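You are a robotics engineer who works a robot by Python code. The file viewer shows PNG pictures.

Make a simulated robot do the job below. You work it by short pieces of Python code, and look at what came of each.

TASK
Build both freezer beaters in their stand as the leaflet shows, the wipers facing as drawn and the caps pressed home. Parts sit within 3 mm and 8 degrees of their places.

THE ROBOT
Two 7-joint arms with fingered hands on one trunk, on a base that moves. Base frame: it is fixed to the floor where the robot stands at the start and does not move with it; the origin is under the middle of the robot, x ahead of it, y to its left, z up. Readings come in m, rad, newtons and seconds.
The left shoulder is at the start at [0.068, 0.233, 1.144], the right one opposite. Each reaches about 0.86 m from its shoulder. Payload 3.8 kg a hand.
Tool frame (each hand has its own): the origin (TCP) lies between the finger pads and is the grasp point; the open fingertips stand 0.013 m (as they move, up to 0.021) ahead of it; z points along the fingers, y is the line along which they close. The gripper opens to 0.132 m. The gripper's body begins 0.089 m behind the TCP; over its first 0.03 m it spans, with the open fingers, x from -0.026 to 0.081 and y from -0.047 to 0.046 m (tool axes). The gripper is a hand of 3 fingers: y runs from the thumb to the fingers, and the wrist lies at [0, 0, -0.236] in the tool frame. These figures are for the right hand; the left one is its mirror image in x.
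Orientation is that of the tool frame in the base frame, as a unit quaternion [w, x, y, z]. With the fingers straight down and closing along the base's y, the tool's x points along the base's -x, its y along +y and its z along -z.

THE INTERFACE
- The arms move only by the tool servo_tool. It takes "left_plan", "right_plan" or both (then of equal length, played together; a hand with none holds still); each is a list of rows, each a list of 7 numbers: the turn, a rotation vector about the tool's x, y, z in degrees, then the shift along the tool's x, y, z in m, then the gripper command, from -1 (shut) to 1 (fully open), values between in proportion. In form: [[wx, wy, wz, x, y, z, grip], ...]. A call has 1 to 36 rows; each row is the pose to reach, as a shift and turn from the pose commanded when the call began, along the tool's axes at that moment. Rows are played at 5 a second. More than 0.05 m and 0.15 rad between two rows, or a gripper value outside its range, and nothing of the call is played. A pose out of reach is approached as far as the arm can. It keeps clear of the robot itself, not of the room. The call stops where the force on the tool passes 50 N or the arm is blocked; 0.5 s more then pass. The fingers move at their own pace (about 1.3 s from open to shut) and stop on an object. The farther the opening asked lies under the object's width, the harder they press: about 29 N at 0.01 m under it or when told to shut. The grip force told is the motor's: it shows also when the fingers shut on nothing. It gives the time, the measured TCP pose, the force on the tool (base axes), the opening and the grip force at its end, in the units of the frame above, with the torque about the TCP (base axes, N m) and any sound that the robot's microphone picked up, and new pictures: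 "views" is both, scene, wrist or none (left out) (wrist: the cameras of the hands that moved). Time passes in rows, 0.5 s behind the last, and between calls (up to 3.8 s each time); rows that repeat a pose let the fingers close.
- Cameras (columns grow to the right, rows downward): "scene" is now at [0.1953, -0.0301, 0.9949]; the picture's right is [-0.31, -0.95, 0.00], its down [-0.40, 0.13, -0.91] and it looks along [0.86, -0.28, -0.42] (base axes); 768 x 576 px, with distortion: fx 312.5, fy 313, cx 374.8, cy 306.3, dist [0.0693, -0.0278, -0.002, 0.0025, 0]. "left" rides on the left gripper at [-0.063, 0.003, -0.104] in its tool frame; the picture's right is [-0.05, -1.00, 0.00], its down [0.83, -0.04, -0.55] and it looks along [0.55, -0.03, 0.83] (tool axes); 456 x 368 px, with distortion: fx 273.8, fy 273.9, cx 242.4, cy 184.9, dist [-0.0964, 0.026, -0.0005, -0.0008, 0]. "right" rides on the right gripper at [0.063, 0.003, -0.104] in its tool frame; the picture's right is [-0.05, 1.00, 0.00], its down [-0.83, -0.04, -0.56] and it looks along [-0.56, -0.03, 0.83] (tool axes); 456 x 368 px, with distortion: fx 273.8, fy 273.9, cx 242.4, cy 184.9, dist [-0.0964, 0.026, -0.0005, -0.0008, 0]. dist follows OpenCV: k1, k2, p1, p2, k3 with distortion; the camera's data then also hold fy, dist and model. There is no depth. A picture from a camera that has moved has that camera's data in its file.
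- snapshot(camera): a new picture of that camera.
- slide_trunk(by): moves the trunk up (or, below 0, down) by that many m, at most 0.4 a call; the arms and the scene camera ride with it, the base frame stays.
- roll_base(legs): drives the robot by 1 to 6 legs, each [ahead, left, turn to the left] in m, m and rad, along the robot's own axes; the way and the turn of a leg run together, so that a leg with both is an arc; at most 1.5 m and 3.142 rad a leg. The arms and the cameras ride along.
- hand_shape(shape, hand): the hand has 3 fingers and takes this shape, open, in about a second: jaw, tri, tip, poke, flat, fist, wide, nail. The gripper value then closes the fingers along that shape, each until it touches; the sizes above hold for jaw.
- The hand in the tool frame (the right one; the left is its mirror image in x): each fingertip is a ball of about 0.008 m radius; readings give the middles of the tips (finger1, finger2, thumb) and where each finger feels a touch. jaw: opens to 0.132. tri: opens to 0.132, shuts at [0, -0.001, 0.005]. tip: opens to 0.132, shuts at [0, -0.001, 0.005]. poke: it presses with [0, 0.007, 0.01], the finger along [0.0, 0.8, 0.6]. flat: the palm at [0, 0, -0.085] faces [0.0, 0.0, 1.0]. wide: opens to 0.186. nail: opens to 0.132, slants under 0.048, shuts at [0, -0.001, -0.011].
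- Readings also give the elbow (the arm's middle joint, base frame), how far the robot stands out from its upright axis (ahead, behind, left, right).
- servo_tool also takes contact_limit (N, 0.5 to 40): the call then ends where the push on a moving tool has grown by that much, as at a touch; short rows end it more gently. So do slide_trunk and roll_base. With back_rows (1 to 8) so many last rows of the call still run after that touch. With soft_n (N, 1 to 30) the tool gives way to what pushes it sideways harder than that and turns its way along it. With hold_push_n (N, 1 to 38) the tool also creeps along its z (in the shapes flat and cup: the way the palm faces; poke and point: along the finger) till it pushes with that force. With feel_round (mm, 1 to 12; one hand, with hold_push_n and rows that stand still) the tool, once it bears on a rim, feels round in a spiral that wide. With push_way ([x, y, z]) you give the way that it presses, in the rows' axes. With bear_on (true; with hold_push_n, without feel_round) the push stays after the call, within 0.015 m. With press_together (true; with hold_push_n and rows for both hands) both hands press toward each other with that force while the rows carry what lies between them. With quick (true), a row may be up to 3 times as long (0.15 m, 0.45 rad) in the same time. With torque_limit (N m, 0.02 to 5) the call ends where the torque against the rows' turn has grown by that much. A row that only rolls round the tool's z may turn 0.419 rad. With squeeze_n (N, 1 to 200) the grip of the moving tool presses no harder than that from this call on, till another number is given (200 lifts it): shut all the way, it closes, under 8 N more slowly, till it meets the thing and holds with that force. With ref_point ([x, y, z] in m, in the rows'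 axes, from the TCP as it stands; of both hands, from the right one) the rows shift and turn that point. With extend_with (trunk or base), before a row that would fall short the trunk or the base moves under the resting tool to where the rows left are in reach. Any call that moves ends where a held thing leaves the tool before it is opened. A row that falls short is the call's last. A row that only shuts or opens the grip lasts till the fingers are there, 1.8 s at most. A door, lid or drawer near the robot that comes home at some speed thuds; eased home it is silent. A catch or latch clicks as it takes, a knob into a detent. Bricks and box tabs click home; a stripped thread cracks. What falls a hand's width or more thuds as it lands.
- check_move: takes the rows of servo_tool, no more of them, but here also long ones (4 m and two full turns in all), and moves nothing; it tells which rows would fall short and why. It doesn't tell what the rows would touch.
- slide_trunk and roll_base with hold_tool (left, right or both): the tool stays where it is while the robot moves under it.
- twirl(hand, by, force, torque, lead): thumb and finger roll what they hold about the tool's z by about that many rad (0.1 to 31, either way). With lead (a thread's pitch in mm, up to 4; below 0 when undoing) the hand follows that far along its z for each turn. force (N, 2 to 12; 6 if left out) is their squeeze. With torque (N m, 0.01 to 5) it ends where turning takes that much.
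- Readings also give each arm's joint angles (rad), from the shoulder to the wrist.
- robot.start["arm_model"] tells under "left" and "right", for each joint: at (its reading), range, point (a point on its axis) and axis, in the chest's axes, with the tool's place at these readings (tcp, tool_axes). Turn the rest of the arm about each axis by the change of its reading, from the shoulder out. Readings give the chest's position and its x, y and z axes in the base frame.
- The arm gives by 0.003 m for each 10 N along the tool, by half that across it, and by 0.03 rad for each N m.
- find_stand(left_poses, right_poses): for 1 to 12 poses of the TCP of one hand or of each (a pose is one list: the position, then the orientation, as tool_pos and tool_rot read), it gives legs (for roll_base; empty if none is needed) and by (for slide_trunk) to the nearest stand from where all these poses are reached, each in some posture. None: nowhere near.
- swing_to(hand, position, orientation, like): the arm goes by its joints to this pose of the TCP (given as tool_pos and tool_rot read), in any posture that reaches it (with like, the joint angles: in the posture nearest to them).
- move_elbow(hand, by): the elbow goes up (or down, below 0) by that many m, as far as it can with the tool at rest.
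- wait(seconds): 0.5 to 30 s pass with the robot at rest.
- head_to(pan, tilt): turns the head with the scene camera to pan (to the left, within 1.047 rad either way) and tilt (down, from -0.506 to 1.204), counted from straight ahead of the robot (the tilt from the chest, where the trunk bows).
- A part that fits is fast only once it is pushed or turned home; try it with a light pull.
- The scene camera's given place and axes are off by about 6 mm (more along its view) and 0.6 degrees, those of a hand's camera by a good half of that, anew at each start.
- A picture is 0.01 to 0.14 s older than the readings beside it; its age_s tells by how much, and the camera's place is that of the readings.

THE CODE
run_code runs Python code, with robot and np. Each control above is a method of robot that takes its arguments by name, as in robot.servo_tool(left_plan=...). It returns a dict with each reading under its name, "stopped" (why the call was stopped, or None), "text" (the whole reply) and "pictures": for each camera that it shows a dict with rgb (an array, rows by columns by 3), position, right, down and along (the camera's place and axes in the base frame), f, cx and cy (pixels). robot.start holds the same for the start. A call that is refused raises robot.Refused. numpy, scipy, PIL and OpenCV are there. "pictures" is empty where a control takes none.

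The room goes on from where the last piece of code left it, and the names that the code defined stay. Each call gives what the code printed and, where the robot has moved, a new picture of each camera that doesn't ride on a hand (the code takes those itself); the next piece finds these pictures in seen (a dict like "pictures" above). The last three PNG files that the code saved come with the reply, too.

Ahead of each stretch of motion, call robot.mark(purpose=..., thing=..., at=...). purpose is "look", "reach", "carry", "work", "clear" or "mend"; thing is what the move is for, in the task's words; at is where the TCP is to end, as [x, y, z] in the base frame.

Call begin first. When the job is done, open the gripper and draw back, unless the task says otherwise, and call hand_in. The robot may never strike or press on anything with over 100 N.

Request:
begin()

```text
The code runs in /workdir/runs/start0.
time_s: 0.0
left_tool_pos: [0.4353, -0.0695, 1.0279]
left_tool_rot: [0.0, -0.001, 1.0, 0.0]
left_wrist_force: [0.0, 0.0, -0.2]
left_ft_torque: [0.0, 0.03, -0.03]
left_width: 0.1319
left_grip_force: 0.0
left_shape: jaw
left_fingertips: [[-0.0114, 0.0743, 0.0057], [0.0127, 0.074, 0.0047], [-0.0001, -0.0745, 0.0042]]
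left_joint angles: [2.173, 0.534, -1.285, 1.522, -1.288, 1.639, -0.091]
left_elbow: [0.3809, 0.2248, 1.2351]
right_tool_pos: [0.2713, -0.3462, 1.1194]
right_tool_rot: [-0.001, 0.0, 1.0, 0.0]
right_wrist_force: [-0.3, -0.8, -0.2]
right_ft_torque: [-0.01, 0.01, 0.04]
right_width: 0.1319
right_grip_force: 0.2
right_shape: jaw
right_fingertips: [[0.0115, 0.0742, 0.0053], [-0.0125, 0.0736, 0.0054], [-0.0005, -0.0746, 0.0041]]
right_joint angles: [0.276, 1.827, 0.846, 2.175, -0.89, 1.998, 2.527]
right_elbow: [0.1002, -0.547, 1.2145]
trunk travel left (down, up): [-0.424, 0.057]
robot x, y, heading: [-0.0011, 0.0022, -0.004]
stands out: [0.521, 0.28, 0.307, 0.618]
chest position: [0.0238, 0.0005, 1.1278]
chest axes: [[0.9389, 0.0, -0.3441], [0.0, 1.0, 0.0], [0.3441, 0.0, 0.9389]]
head pan, tilt: [-0.314, 0.431]
at 0 s; pictures: scene
```

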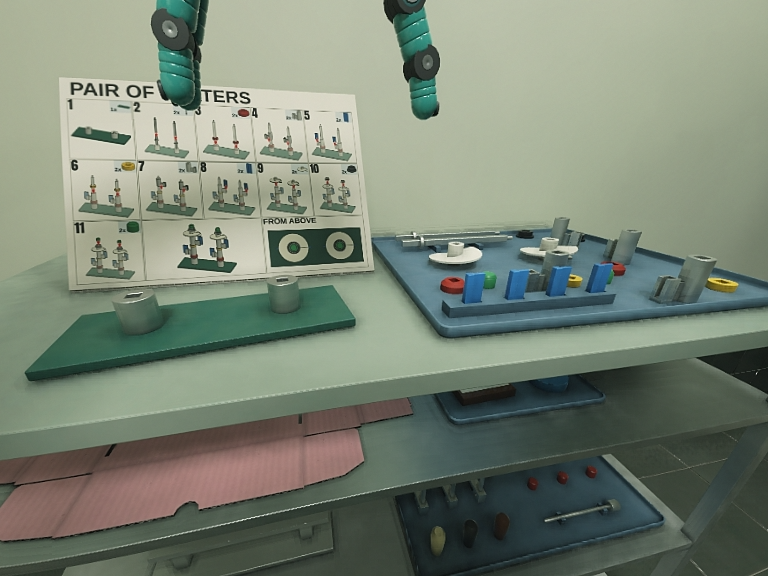

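```python
import cv2, os, json
from PIL import Image
print(os.getcwd())
print(robot.start.keys())
print({k:v for k,v in robot.start['pictures']['scene'].items() if k!='rgb'})
print(robot.start['arm_model'])
def save(rgb,name,crop=None,scale=1):
    a=np.asarray(rgb)
    if crop is not None:
        x0,y0,x1,y1=crop; a=a[y0:y1,x0:x1]
    if scale!=1: a=cv2.resize(a,None,fx=scale,fy=scale,interpolation=cv2.INTER_CUBIC)
    Image.fromarray(a).save(name)
s=robot.snapshot(camera='scene'); print(s['text'])
l=robot.snapshot(camera='left'); r=robot.snapshot(camera='right')
print(l['text']); print(r['text'])
save(s['pictures']['scene']['rgb'],'a.png',(50,70,390,300),4)
save(l['pictures']['left']['rgb'],'l.png',None,2.5)
save(r['pictures']['right']['rgb'],'r.png',None,2.5)
```

```text
/workdir/runs/start0
dict_keys(['stopped', 'text', 'time_s', 'left_tool_pos', 'left_tool_rot', 'left_wrist_force', 'left_ft_torque', 'left_width', 'left_grip_force', 'left_shape', 'left_fingertips', 'left_joint angles', 'left_elbow', 'right_tool_pos', 'right_tool_rot', 'right_wrist_force', 'right_ft_torque', 'right_width', 'right_grip_force', 'right_shape', 'right_fingertips', 'right_joint angles', 'right_elbow', 'trunk travel left (down, up)', 'robot x, y, heading', 'stands out', 'chest position', 'chest axes', 'head pan, tilt', 'pictures', 'arm_model'])
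{'position': array([ 0.1953, -0.0301,  0.9949]), 'right': array([-0.3085, -0.9512,  0.    ]), 'down': array([-0.397 ,  0.1287, -0.9087]), 'along': array([ 0.8644, -0.2803, -0.4174]), 'f': 312.5, 'cx': 374.8, 'cy': 306.3, 'fy': 313.0, 'dist': array([ 0.0693, -0.0278, -0.002 ,  0.0025,  0.    ]), 'model': 'radial', 'age_s': 0.014}
{'left': {'at': [2.17241, 0.53372, -1.28404, 1.52175, -1.2877, 1.63921, -0.09058], 'range': [[-1.15192, 2.96706], [-0.40143, 2.56563], [-2.56563, 2.56563], [0.03491, 2.51327], [-2.86234, 2.86234], [-2.00713, 2.00713], [-3.00197, 3.00197]], 'point': [[0.02, 0.1739, 0.0], [0.0368, 0.2335, 0.0305], [0.1144, 0.2391, 0.088], [0.2961, 0.2228, 0.2241], [0.3257, 0.1314, 0.2508], [0.3383, -0.0696, 0.2702], [0.3572, -0.0696, 0.2186]], 'axis': [[0.0, -0.9553, -0.2955], [-0.5659, -0.2437, 0.7876], [-0.8021, -0.0586, -0.5944], [0.5968, -0.0402, -0.8014], [-0.0623, 0.9934, -0.0962], [0.9349, 0.0919, 0.343], [-0.3444, 0.0005, 0.9388]], 'slides': [False, False, False, False, False, False, False], 'tcp': [0.4197, -0.0697, 0.0483], 'tool_axes': [[-0.9388, -0.0015, -0.3444], [-0.0012, 1.0, -0.001], [0.3444, -0.0005, -0.9388]]}, 'right': {'at': [0.27576, 1.82788, 0.84596, 2.17555, -0.88994, 1.9977, 2.52671], 'range': [[-1.15192, 2.96706], [-0.40143, 2.56563], [-2.56563, 2.56563], [0.03491, 2.51327], [-2.86234, 2.86234], [-2.00713, 2.00713], [-3.00197, 3.00197]], 'point': [[0.02, -0.1739, 0.0], [0.0256, -0.2427, 0.0007], [0.0267, -0.3362, 0.0255], [0.0422, -0.5474, 0.1089], [0.0832, -0.4962, 0.184], [0.1541, -0.3458, 0.2993], [0.1731, -0.3458, 0.2477]], 'axis': [[0.0, -0.9553, 0.2955], [-0.9622, -0.0804, -0.2601], [0.0117, -0.9667, 0.2557], [-0.9007, 0.1009, 0.4226], [0.3507, 0.7431, 0.5699], [-0.7663, 0.5775, -0.2815], [0.3448, -0.0001, -0.9387]], 'slides': [False,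 False, False, False, False, False, False], 'tcp': [0.2356, -0.3458, 0.0775], 'tool_axes': [[-0.9387, 0.0008, -0.3448], [0.0008, 1.0, 0.0002], [0.3448, -0.0001, -0.9387]]}}
taken
taken
taken
at 0 s; pictures: a.png, l.png, r.png
```

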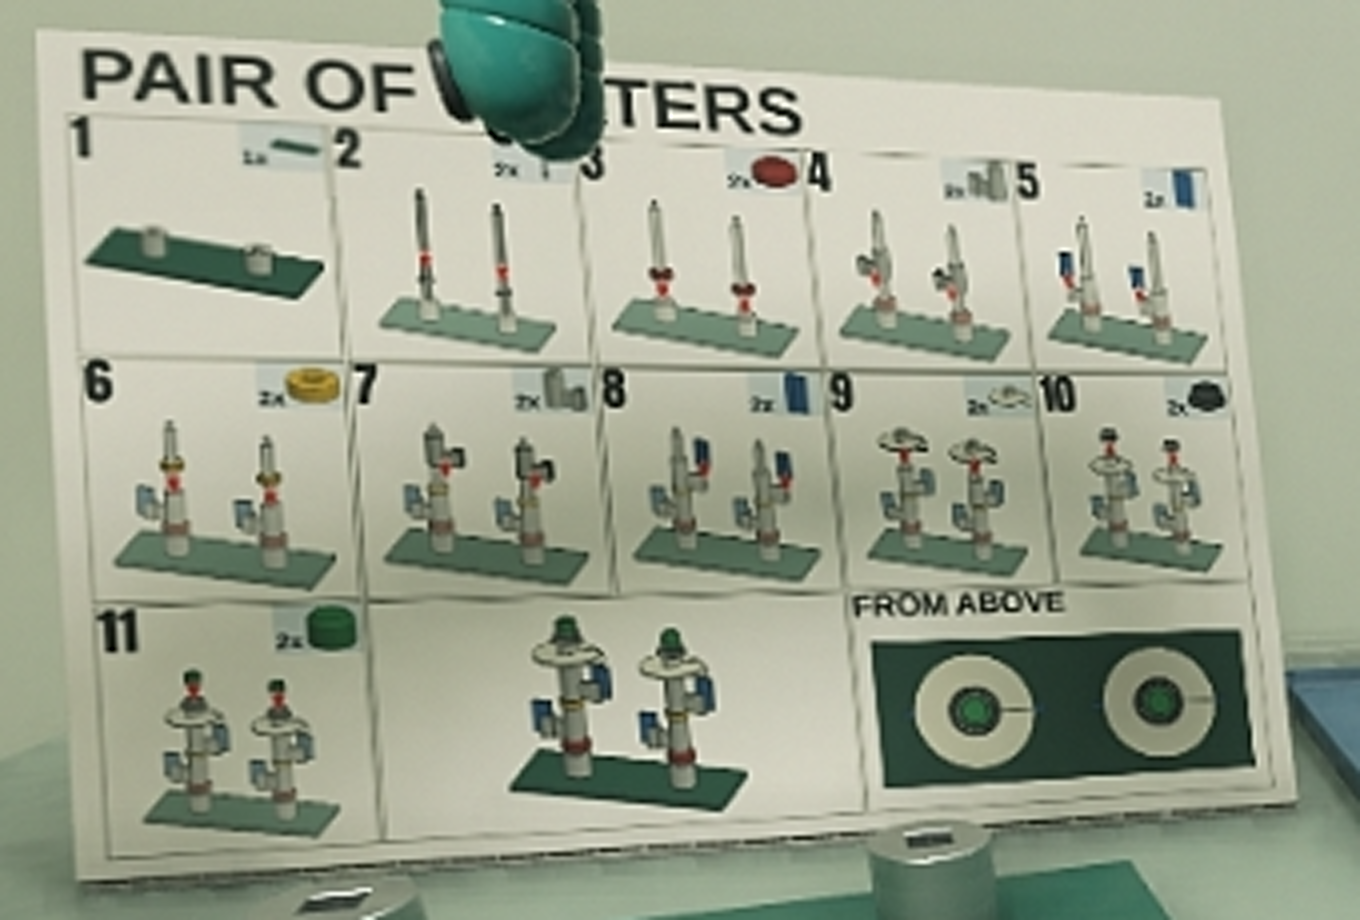

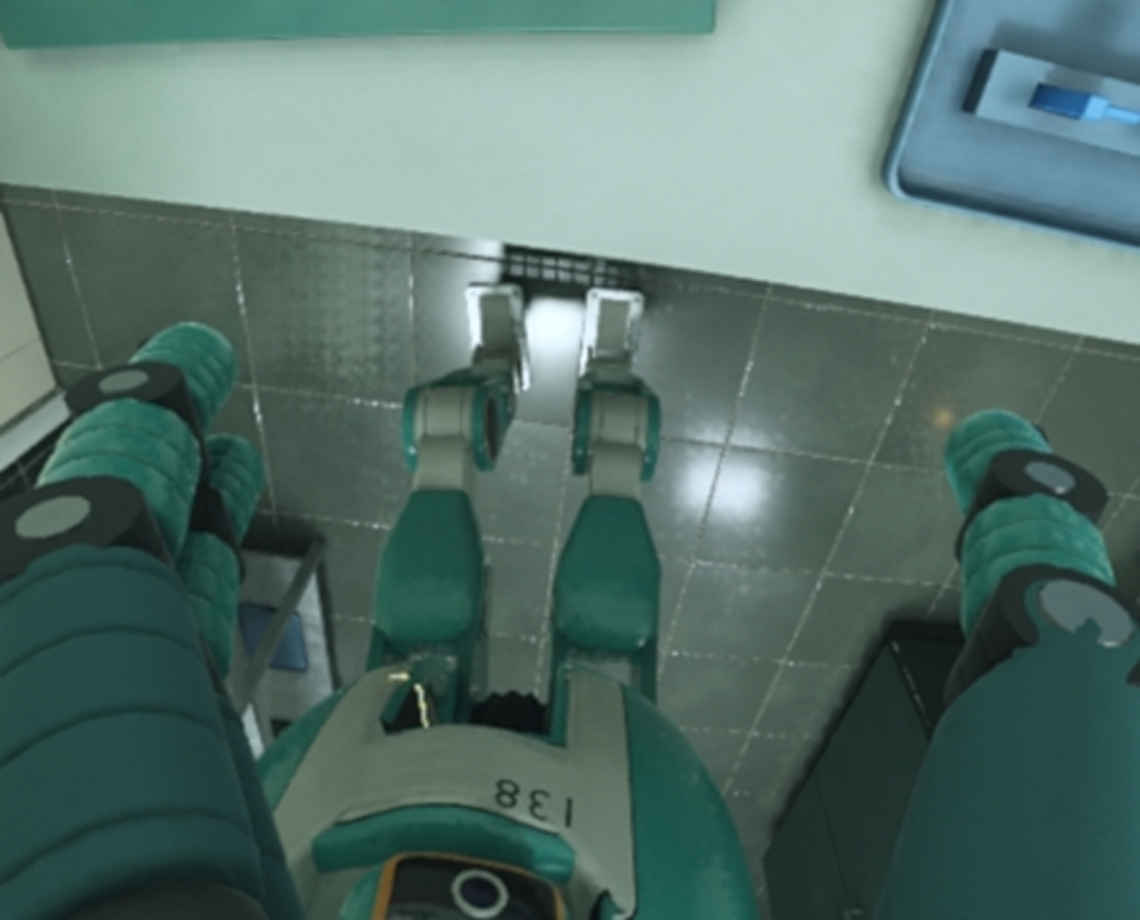

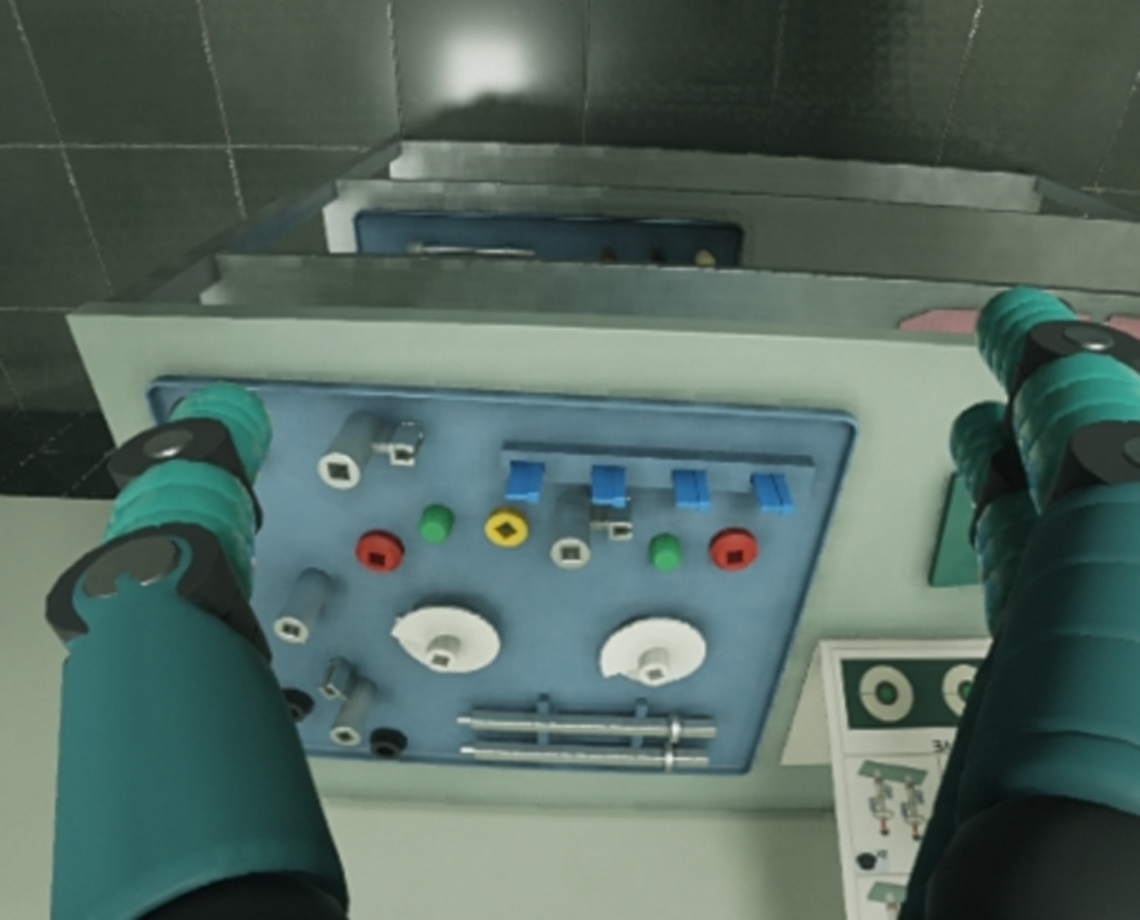

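```python
S0=s['pictures']['scene'];L0=l['pictures']['left'];R0=r['pictures']['right']
for P in (S0,L0,R0): print({k:v for k,v in P.items() if k!='rgb'})
s2=robot.snapshot(camera='scene')['pictures']['scene']
print(np.abs(s2['rgb'].astype(int)-S0['rgb']).mean())
save(S0['rgb'],'a.png',(370,200,768,350),4)
save(R0['rgb'],'b.png',(90,140,350,320),6)
save(S0['rgb'],'c.png',(10,260,380,400),4)
```

```text
{'position': array([ 0.1953, -0.0301,  0.9949]), 'right': array([-0.3085, -0.9512,  0.    ]), 'down': array([-0.397 ,  0.1287, -0.9087]), 'along': array([ 0.8644, -0.2803, -0.4174]), 'f': 312.5, 'cx': 374.8, 'cy': 306.3, 'fy': 313.0, 'dist': array([ 0.0693, -0.0278, -0.002 ,  0.0025,  0.    ]), 'model': 'radial', 'age_s': 0.014}
{'position': array([ 0.4987, -0.0676,  1.1305]), 'right': array([ 5.240e-02, -9.987e-01,  8.000e-04]), 'down': array([-0.831 , -0.0432,  0.5546]), 'along': array([-0.5539, -0.0298, -0.8321]), 'f': 273.8, 'cx': 242.4, 'cy': 184.9, 'fy': 273.9, 'dist': array([-0.0964,  0.026 , -0.0005, -0.0008,  0.    ]), 'model': 'radial', 'age_s': 0.014}
{'position': array([ 0.208 , -0.3431,  1.2237]), 'right': array([ 5.410e-02,  9.985e-01, -8.000e-04]), 'down': array([ 0.8305, -0.0445,  0.5554]), 'along': array([ 0.5545, -0.0307, -0.8316]), 'f': 273.8, 'cx': 242.4, 'cy': 184.9, 'fy': 273.9, 'dist': array([-0.0964,  0.026 , -0.0005, -0.0008,  0.    ]), 'model': 'radial', 'age_s': 0.026}
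0.8097677348572531
at 0 s; pictures: a.png, b.png, c.png
```

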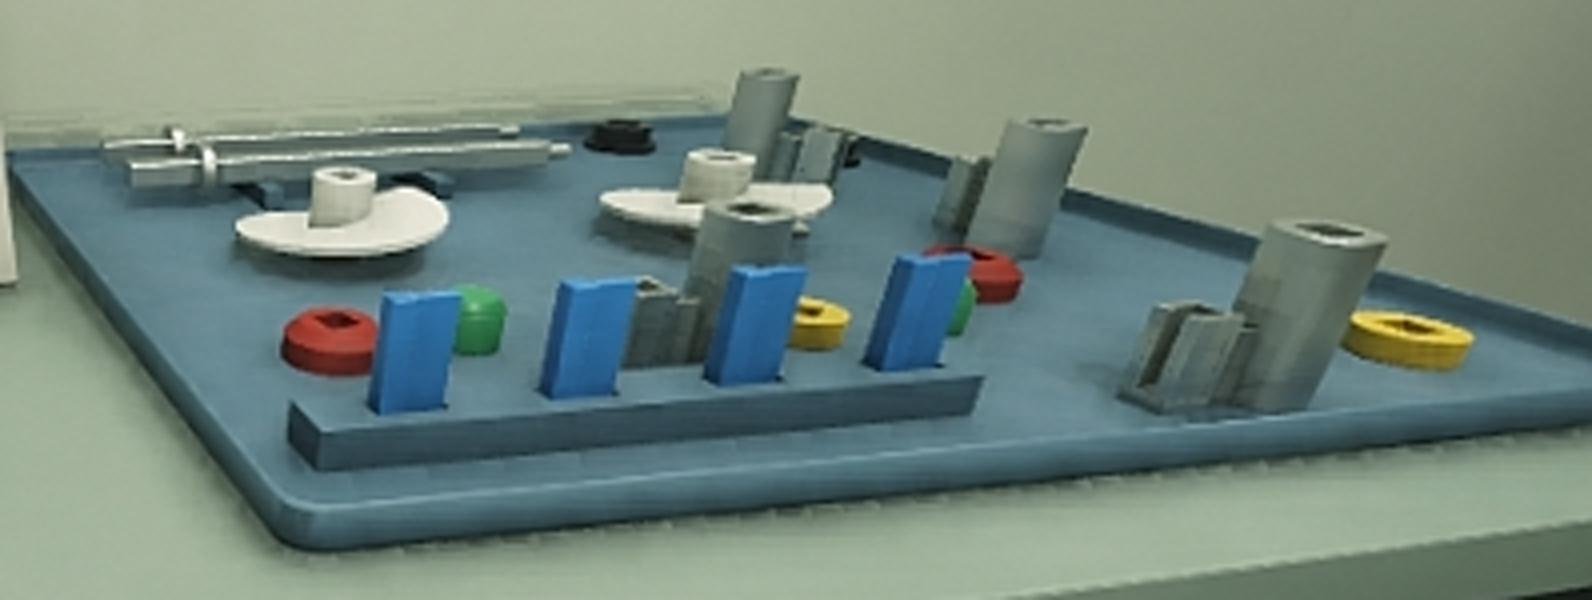

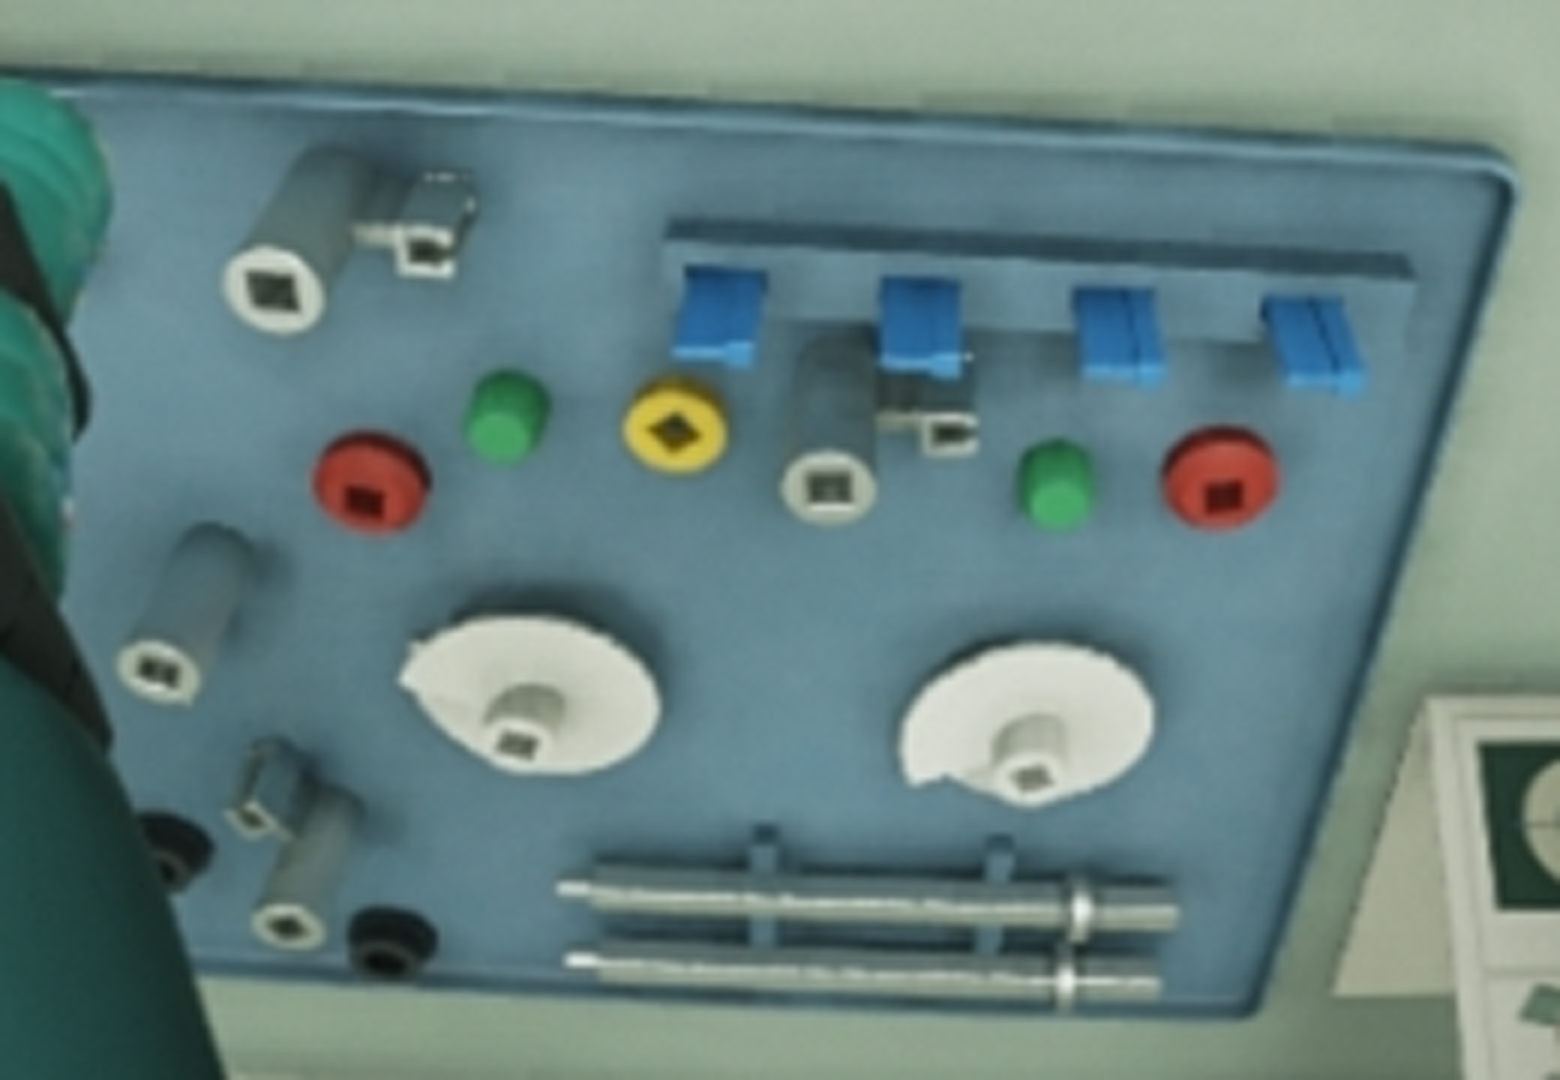

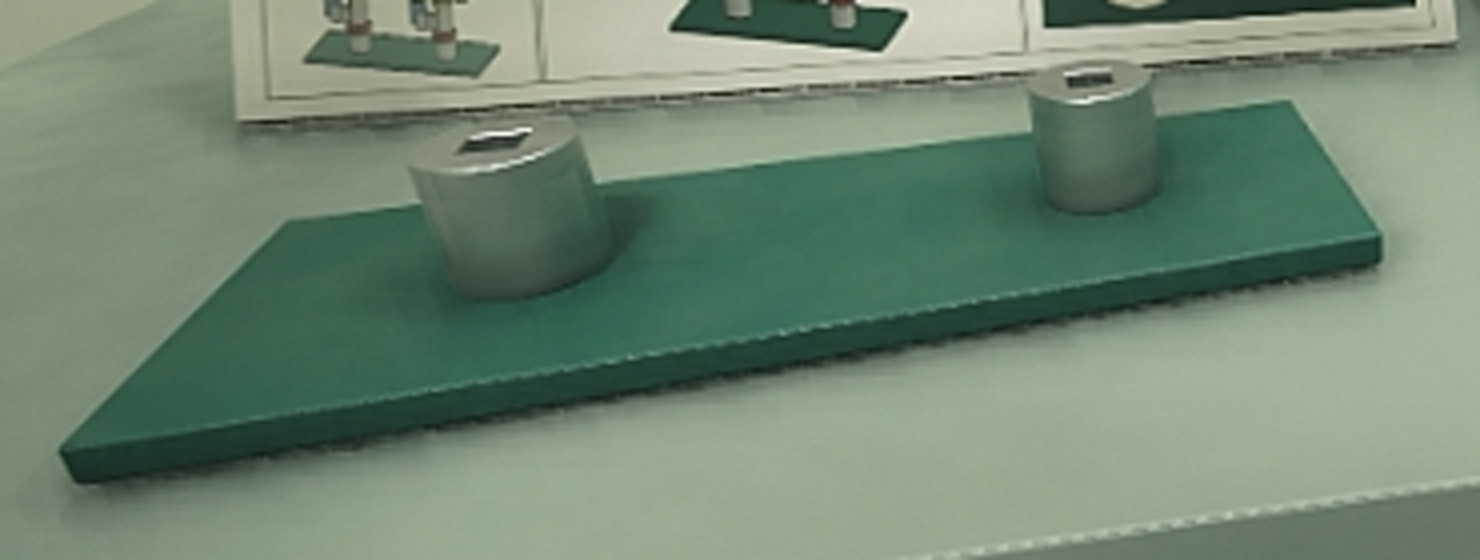

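```python
from scipy.spatial.transform import Rotation as Rot
from scipy.optimize import least_squares
np.set_printoptions(precision=4,suppress=True,linewidth=160)
def KD(P): return np.array([[P['f'],0,P['cx']],[0,P['fy'],P['cy']],[0,0,1.]]),np.array(P['dist'],float)
def CR(P):
    M=np.array([P['right'],P['down'],P['along']],float).T
    u,_,vt=np.linalg.svd(M); return u@vt
def ray(P,uv):
    K,D=KD(P)
    n=cv2.undistortPointsIter(np.array([[uv]],float),K,D,None,None,(cv2.TERM_CRITERIA_COUNT|cv2.TERM_CRITERIA_EPS,50,1e-10))[0,0]
    d=CR(P)@np.array([n[0],n[1],1.]); return np.array(P['position'],float),d/np.linalg.norm(d)
def proj(P,X):
    K,D=KD(P); X=np.atleast_2d(np.array(X,float))
    Xc=(X-np.array(P['position']))@CR(P)
    uv,_=cv2.projectPoints(Xc,np.zeros(3),np.zeros(3),K,D); return uv[:,0,:]
def onz(P,uv,z):
    o,d=ray(P,uv); return o+d*(z-o[2])/d[2]
def tri(obs):
    A=np.zeros((3,3));b=np.zeros(3)
    for P,uv in obs:
        o,d=ray(P,uv);M=np.eye(3)-np.outer(d,d);A+=M;b+=M@o
    X=np.linalg.solve(A,b)
    return X,[np.round(proj(P,X)[0]-uv,1) for P,uv in obs]
def cp(x,y,x0,y0,s): return ((x+.5)/s-.5+x0,(y+.5)/s-.5+y0)
A=lambda x,y: cp(x,y,370,200,4)
B=lambda x,y: cp(x,y,90,140,6)
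C=lambda x,y: cp(x,y,10,260,4)
pts={'red1':(A(332,318),B(1224,495)),'holderA':(A(1327,232),B(274,290)),'holderB':(A(750,209),B(829,487)),'holderC':(A(1049,123),B(159,671)),'holderD':(A(770,73),B(288,927)),
'disc1':(A(344,175),B(1030,776)),'disc2':(A(720,156),B(517,745)),'green1':(A(478,291),B(1057,503)),'red2':(A(975,253),B(365,500)),'yel1':(A(812,305),B(676,431)),
'shaft1tip':(A(570,150),B(558,888)),'shaft1end':(A(130,174),B(1178,912)),'shaft2tip':(A(520,130),B(566,961)),'shaft2end':(A(104,152),B(1160,985)),'black1':(A(620,123),B(383,962)),
'rackFL':(A(320,433),B(1412,280)),'rackFR':(A(984,376),B(664,240))}
for k,(a,b) in pts.items(): print(k,*tri([(S0,a),(R0,b)]))
Lp=lambda x,y: cp(x,y,0,0,2.5)
print('stand FR',tri([(S0,C(1381,235)),(L0,Lp(714,28))]))
print('stand FL',tri([(S0,C(62,452)),(L0,Lp(8,45))]))
print('rack FL',tri([(S0,A(320,433)),(L0,Lp(976,112)),(R0,B(1412,280))]))
```

```text
red1 [ 0.5547 -0.2642  0.8428] [array([2.2, 2.3]), array([1.4, 2. ])]
holderA [ 0.4347 -0.5195  0.8826] [array([2.1, 1.1]), array([0.6, 1.3])]
holderB [ 0.5078 -0.3823  0.8834] [array([1.9, 1.6]), array([0.9, 1.6])]
holderC [ 0.572 -0.595  0.884] [array([1.4, 0.9]), array([0.6, 1.2])]
holderD [ 0.7042 -0.5914  0.8846] [array([1.3, 1.1]), array([0.7, 1.4])]
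disc1 [ 0.6569 -0.3272  0.8652] [array([1.7, 1.8]), array([1.2, 1.8])]
disc2 [ 0.6323 -0.4975  0.8654] [array([1.6, 1.4]), array([0.9, 1.6])]
green1 [ 0.5484 -0.317   0.8495] [array([2. , 1.9]), array([1.1, 1.8])]
red2 [ 0.5394 -0.532   0.8449] [array([1.6, 1.1]), array([0.6, 1.3])]
yel1 [ 0.5182 -0.4316  0.8424] [array([1.4, 1.1]), array([0.6, 1.1])]
shaft1tip [ 0.7339 -0.5063  0.8475] [array([0.9, 0.9]), array([0.6, 1. ])]
shaft1end [ 0.7603 -0.2716  0.848 ] [array([0.9, 1.1]), array([0.7, 1. ])]
shaft2tip [ 0.7803 -0.5115  0.8486] [array([0.9, 0.9]), array([0.6, 1.1])]
shaft2end [ 0.8086 -0.2768  0.8484] [array([0.8, 1. ]), array([0.7, 0.9])]
black1 [ 0.7898 -0.5884  0.8438] [array([1.6, 1.5]), array([1. , 1.8])]
rackFL [ 0.4777 -0.2145  0.8405] [array([2.2, 2.3]), array([1.2, 1.8])]
rackFR [ 0.4514 -0.4258  0.8416] [array([2.1, 1.4]), array([0.7, 1.5])]
stand FR (array([ 0.4998, -0.1067,  0.8364]), [array([ 1.1, -0.2]), array([-1.3, -0.4])])
stand FL (array([0.4851, 0.1685, 0.8362]), [array([5.2, 1. ]), array([-3.5,  0.7])])
rack FL (array([ 0.4786, -0.2148,  0.84  ]), [array([2. , 2.4]), array([-0.5,  0.6]), array([0.9, 2.1])])
at 0 s; pictures: none, as the robot has not moved
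```

```python
def snap(cam,n=1):
    Ps=[robot.snapshot(camera=cam)['pictures'][cam] for i in range(n)]
    P=dict(Ps[0]); P['rgb']=np.clip(np.mean([p['rgb'].astype(float) for p in Ps],0)+.5,0,255).astype(np.uint8); return P
S0=snap('scene',6); R0=snap('right',6)
def planeview(P,o,ex,ey,w,h,res):
    nx,ny=int(w/res),int(h/res)
    u,v=np.meshgrid((np.arange(nx)+.5)*res,(np.arange(ny)+.5)*res)
    X=np.array(o)+u[...,None]*np.array(ex)+v[...,None]*np.array(ey)
    K,D=KD(P); Xc=(X-np.array(P['position']))@CR(P)
    x=Xc[...,0]/Xc[...,2];y=Xc[...,1]/Xc[...,2];r2=x*x+y*y
    k=1+D[0]*r2+D[1]*r2*r2+D[4]*r2**3
    xd=x*k+2*D[2]*x*y+D[3]*(r2+2*x*x); yd=y*k+D[2]*(r2+2*y*y)+2*D[3]*x*y
    mx=(K[0,0]*xd+K[0,2]).astype(np.float32);my=(K[1,1]*yd+K[1,2]).astype(np.float32)
    mx[(Xc[...,2]<0)|(r2>2.6)]=-100
    return cv2.remap(P['rgb'],mx,my,cv2.INTER_CUBIC)
Aa=lambda x,y: cp(x,y,50,70,4)
bl=onz(S0,Aa(78,880),0.826);br=onz(S0,Aa(1296,802),0.826);print(bl,br)
ex=(br-bl)/np.linalg.norm(br-bl)
def hitplane(P,uv,p,n):
    o,d=ray(P,uv); return o+d*((p-o)@n)/(d@n)
tl=hitplane(S0,Aa(36,30),bl,ex);tr=hitplane(S0,Aa(1220,98),br,ex);print(tl,tr)
up=(tl-bl+tr-br)/2;H=np.linalg.norm(up);up/=H;W=np.linalg.norm(br-bl);print(W,H,up)
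LEAF=dict(bl=bl,ex=ex,up=up,W=W,H=H)
im=planeview(S0,bl+up*H,ex,-up,W,H,0.00012)
print(im.shape)
h,w=im.shape[:2]
save(im[int(h*.1):int(h*.7),int(w*.5):],'a.png');save(im[int(h*.1):int(h*.7),:int(w*.5)],'b.png');save(im[int(h*.66):,int(w*.3):],'c.png',None,0.8)
```

```text
[0.7291 0.2485 0.826 ] [ 0.6879 -0.1877  0.826 ]
[0.8795 0.2343 1.0991] [ 0.844  -0.2024  1.0976]
0.43817013328219323 0.31286617216785945 [ 0.49   -0.0463  0.8705]
(2607, 3651, 3)
at 0 s; pictures: a.png, b.png
```

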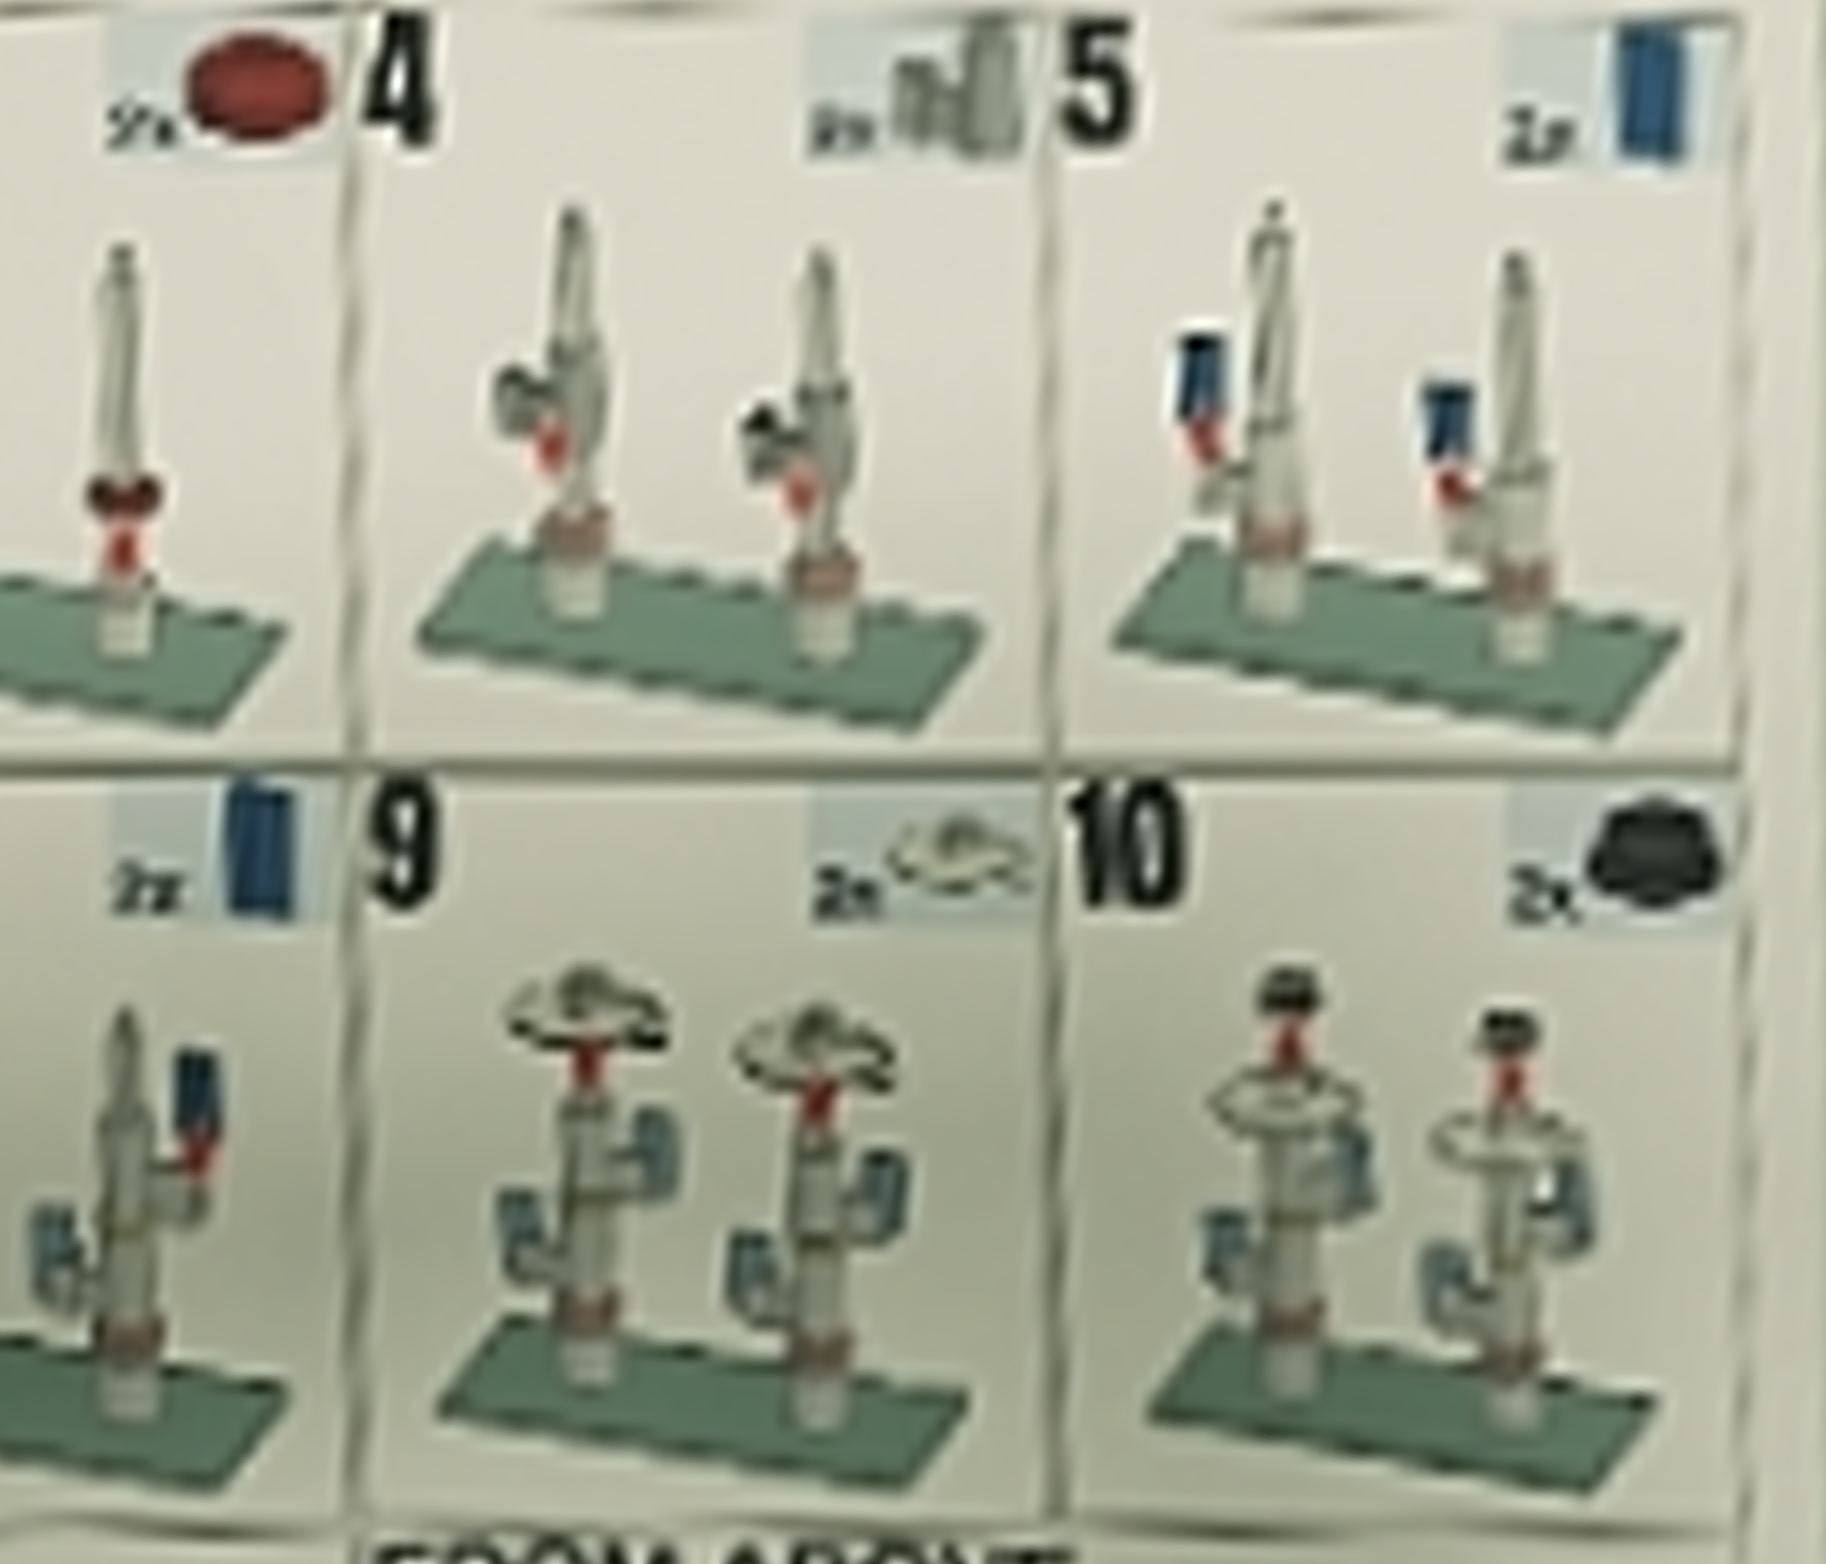

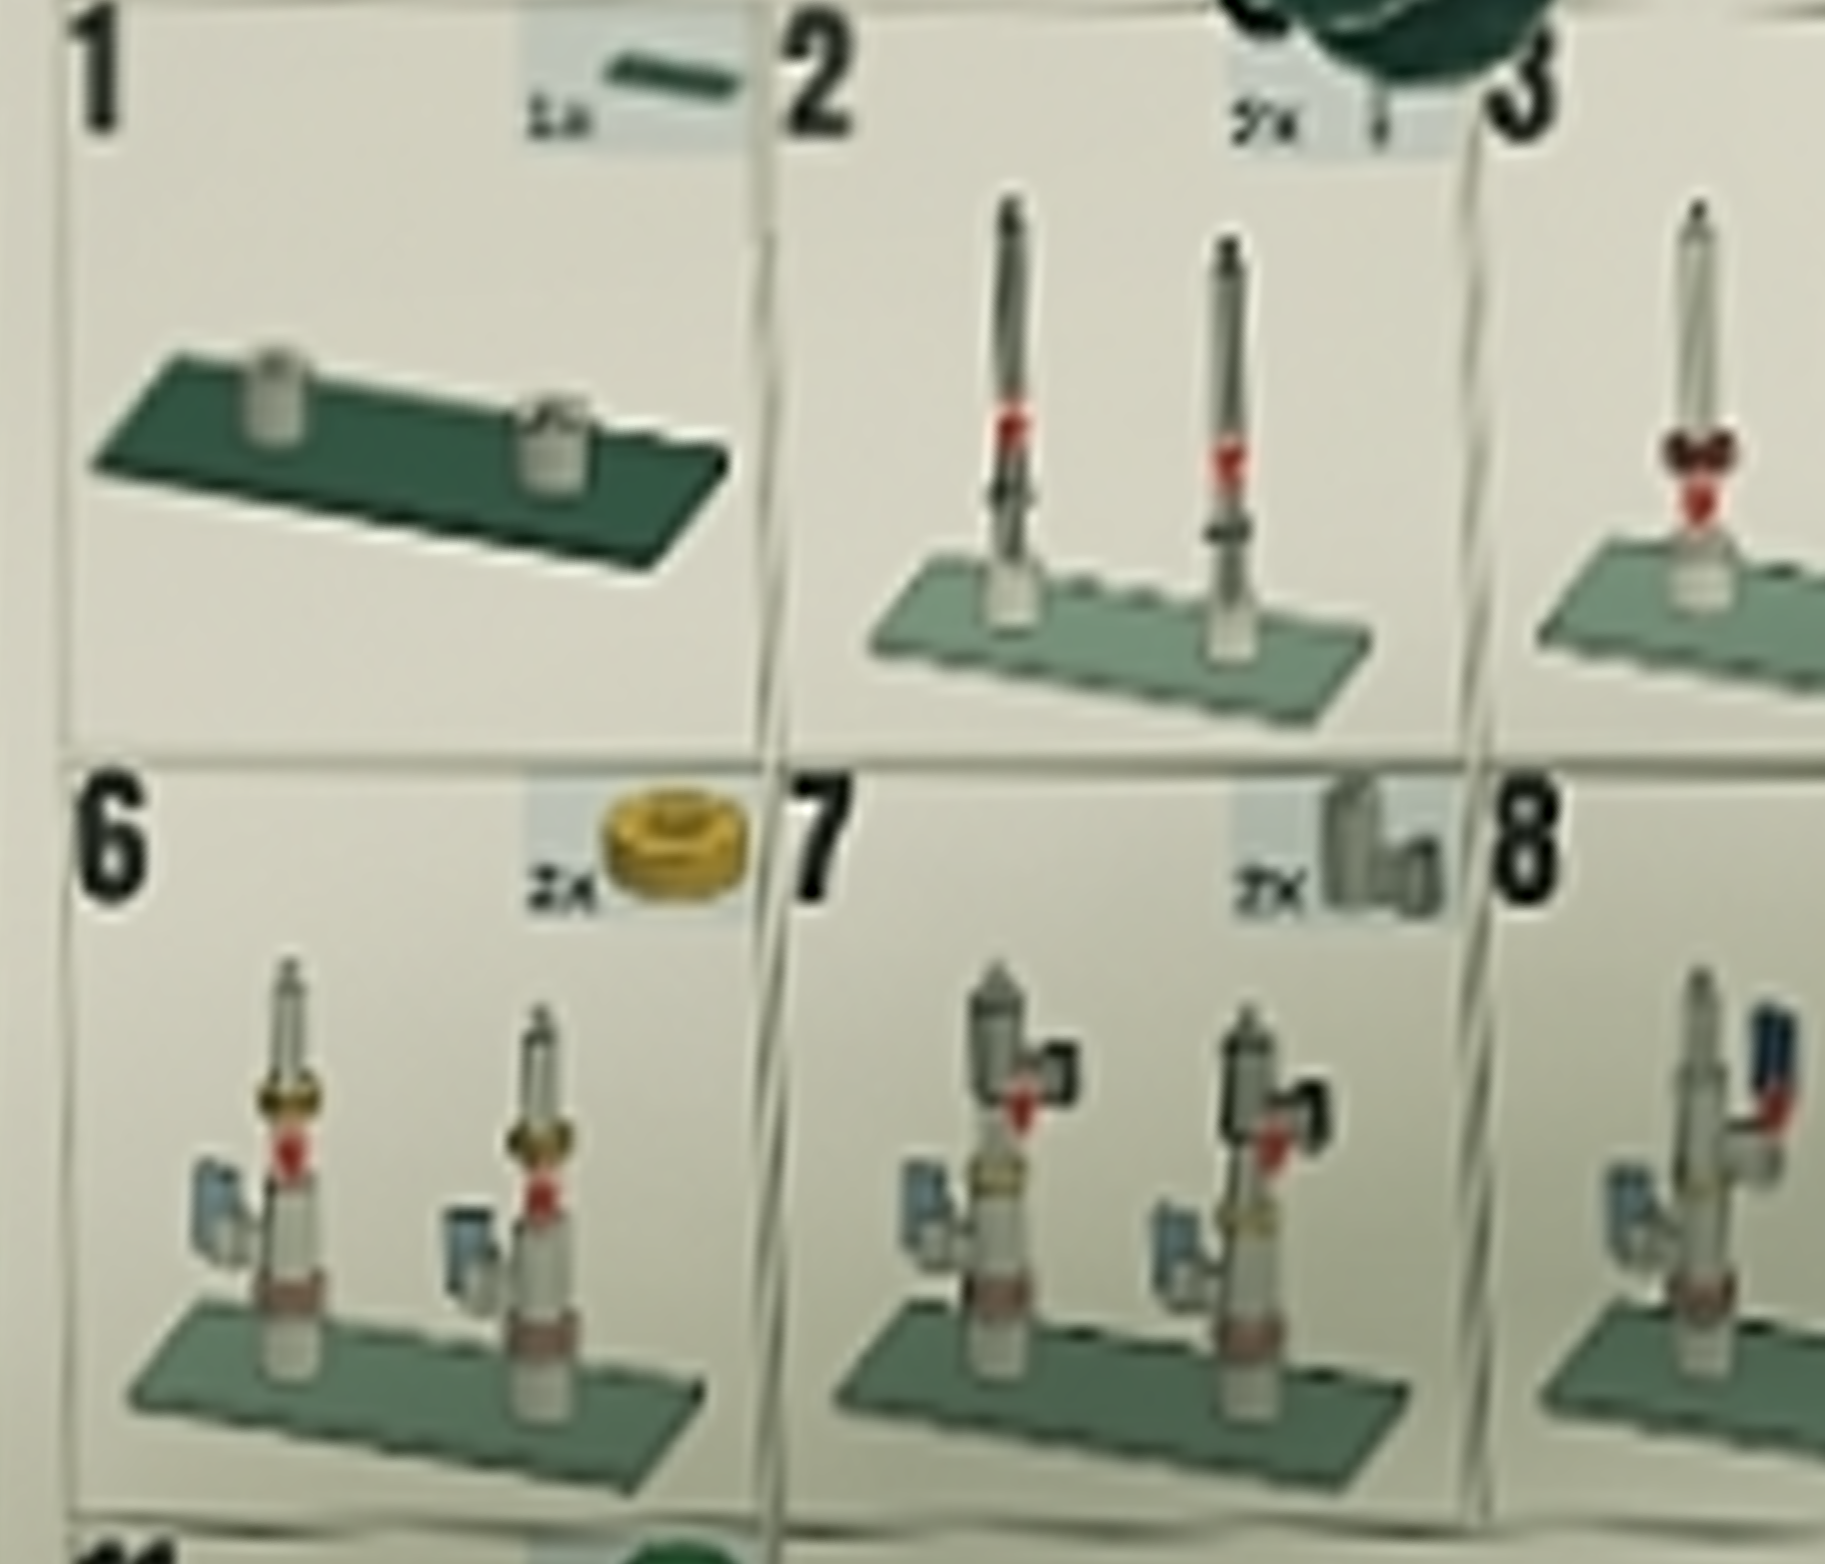

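```python
print('edge',onz(L0,Lp(0,185),.826),onz(L0,Lp(1140,345),.826),onz(R0,Lp(68,313),.826),onz(R0,Lp(900,338),.826))
print('toe',onz(L0,Lp(495,287),0.03),onz(L0,Lp(615,292),0.03))
for z in (.3,.4,.5,.6): print('knee',z,onz(L0,Lp(440,492),z),onz(L0,Lp(440,385),z))
for z in (.7,.8,.9,1.0): print('belly',z,onz(L0,Lp(480,725),z),onz(L0,Lp(470,810),z),onz(L0,Lp(470,855),z))
for z in (.865,.87,.875): print('boss',z,onz(S0,C(495,141),z),onz(S0,C(1090,79),z))
print('boss base',onz(S0,C(520,297),.836),onz(S0,C(1095,213),.836))
print('plate',[onz(S0,C(*p),.836) for p in [(62,452),(1381,235),(1292,101),(290,221)]])
im=planeview(R0,[0.88,-0.15,0.843],[0,-1,0],[-1,0,0],0.6,0.52,0.0005)
save(im,'a.png')
im=planeview(S0,LEAF['bl']+LEAF['up']*LEAF['H']*.36+LEAF['ex']*.12,LEAF['ex'],-LEAF['up'],.32,.115,0.0002)
save(im,'b.png')
```

```text
edge [0.4306 0.1994 0.826 ] [ 0.3815 -0.3443  0.826 ] [ 0.3394 -0.6963  0.826 ] [ 0.388  -0.1668  0.826 ]
toe [0.1073 0.0968 0.03  ] [ 0.1084 -0.1028  0.03  ]
knee 0.3 [-0.1197  0.1511  0.3   ] [0.0616 0.1363 0.3   ]
knee 0.4 [-0.0452  0.1248  0.4   ] [0.1143 0.1118 0.4   ]
knee 0.5 [0.0293 0.0985 0.5   ] [0.1669 0.0872 0.5   ]
knee 0.6 [0.1037 0.0721 0.6   ] [0.2195 0.0627 0.6   ]
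belly 0.7 [-0.1211  0.0312  0.7   ] [-0.2924  0.0535  0.7   ] [-0.4056  0.0614  0.7   ]
belly 0.8 [0.0228 0.0082 0.8   ] [-0.1086  0.0253  0.8   ] [-0.1956  0.0315  0.8   ]
belly 0.9 [ 0.1668 -0.0147  0.9   ] [ 0.0751 -0.0028  0.9   ] [0.0145 0.0015 0.9   ]
belly 1.0 [ 0.3108 -0.0377  1.    ] [ 0.2589 -0.0309  1.    ] [ 0.2246 -0.0285  1.    ]
boss 0.865 [0.569  0.1153 0.865 ] [ 0.5735 -0.0341  0.865 ]
boss 0.87 [0.5546 0.1097 0.87  ] [ 0.559  -0.0339  0.87  ]
boss 0.875 [0.5402 0.1041 0.875 ] [ 0.5444 -0.0338  0.875 ]
boss base [0.5335 0.1076 0.836 ] [ 0.5396 -0.0302  0.836 ]
plate [array([0.4883, 0.1735, 0.836 ]), array([ 0.5004, -0.1055,  0.836 ]), array([ 0.6126, -0.102 ,  0.836 ]), array([0.6019, 0.1805, 0.836 ])]
at 0 s; pictures: a.png, b.png
```

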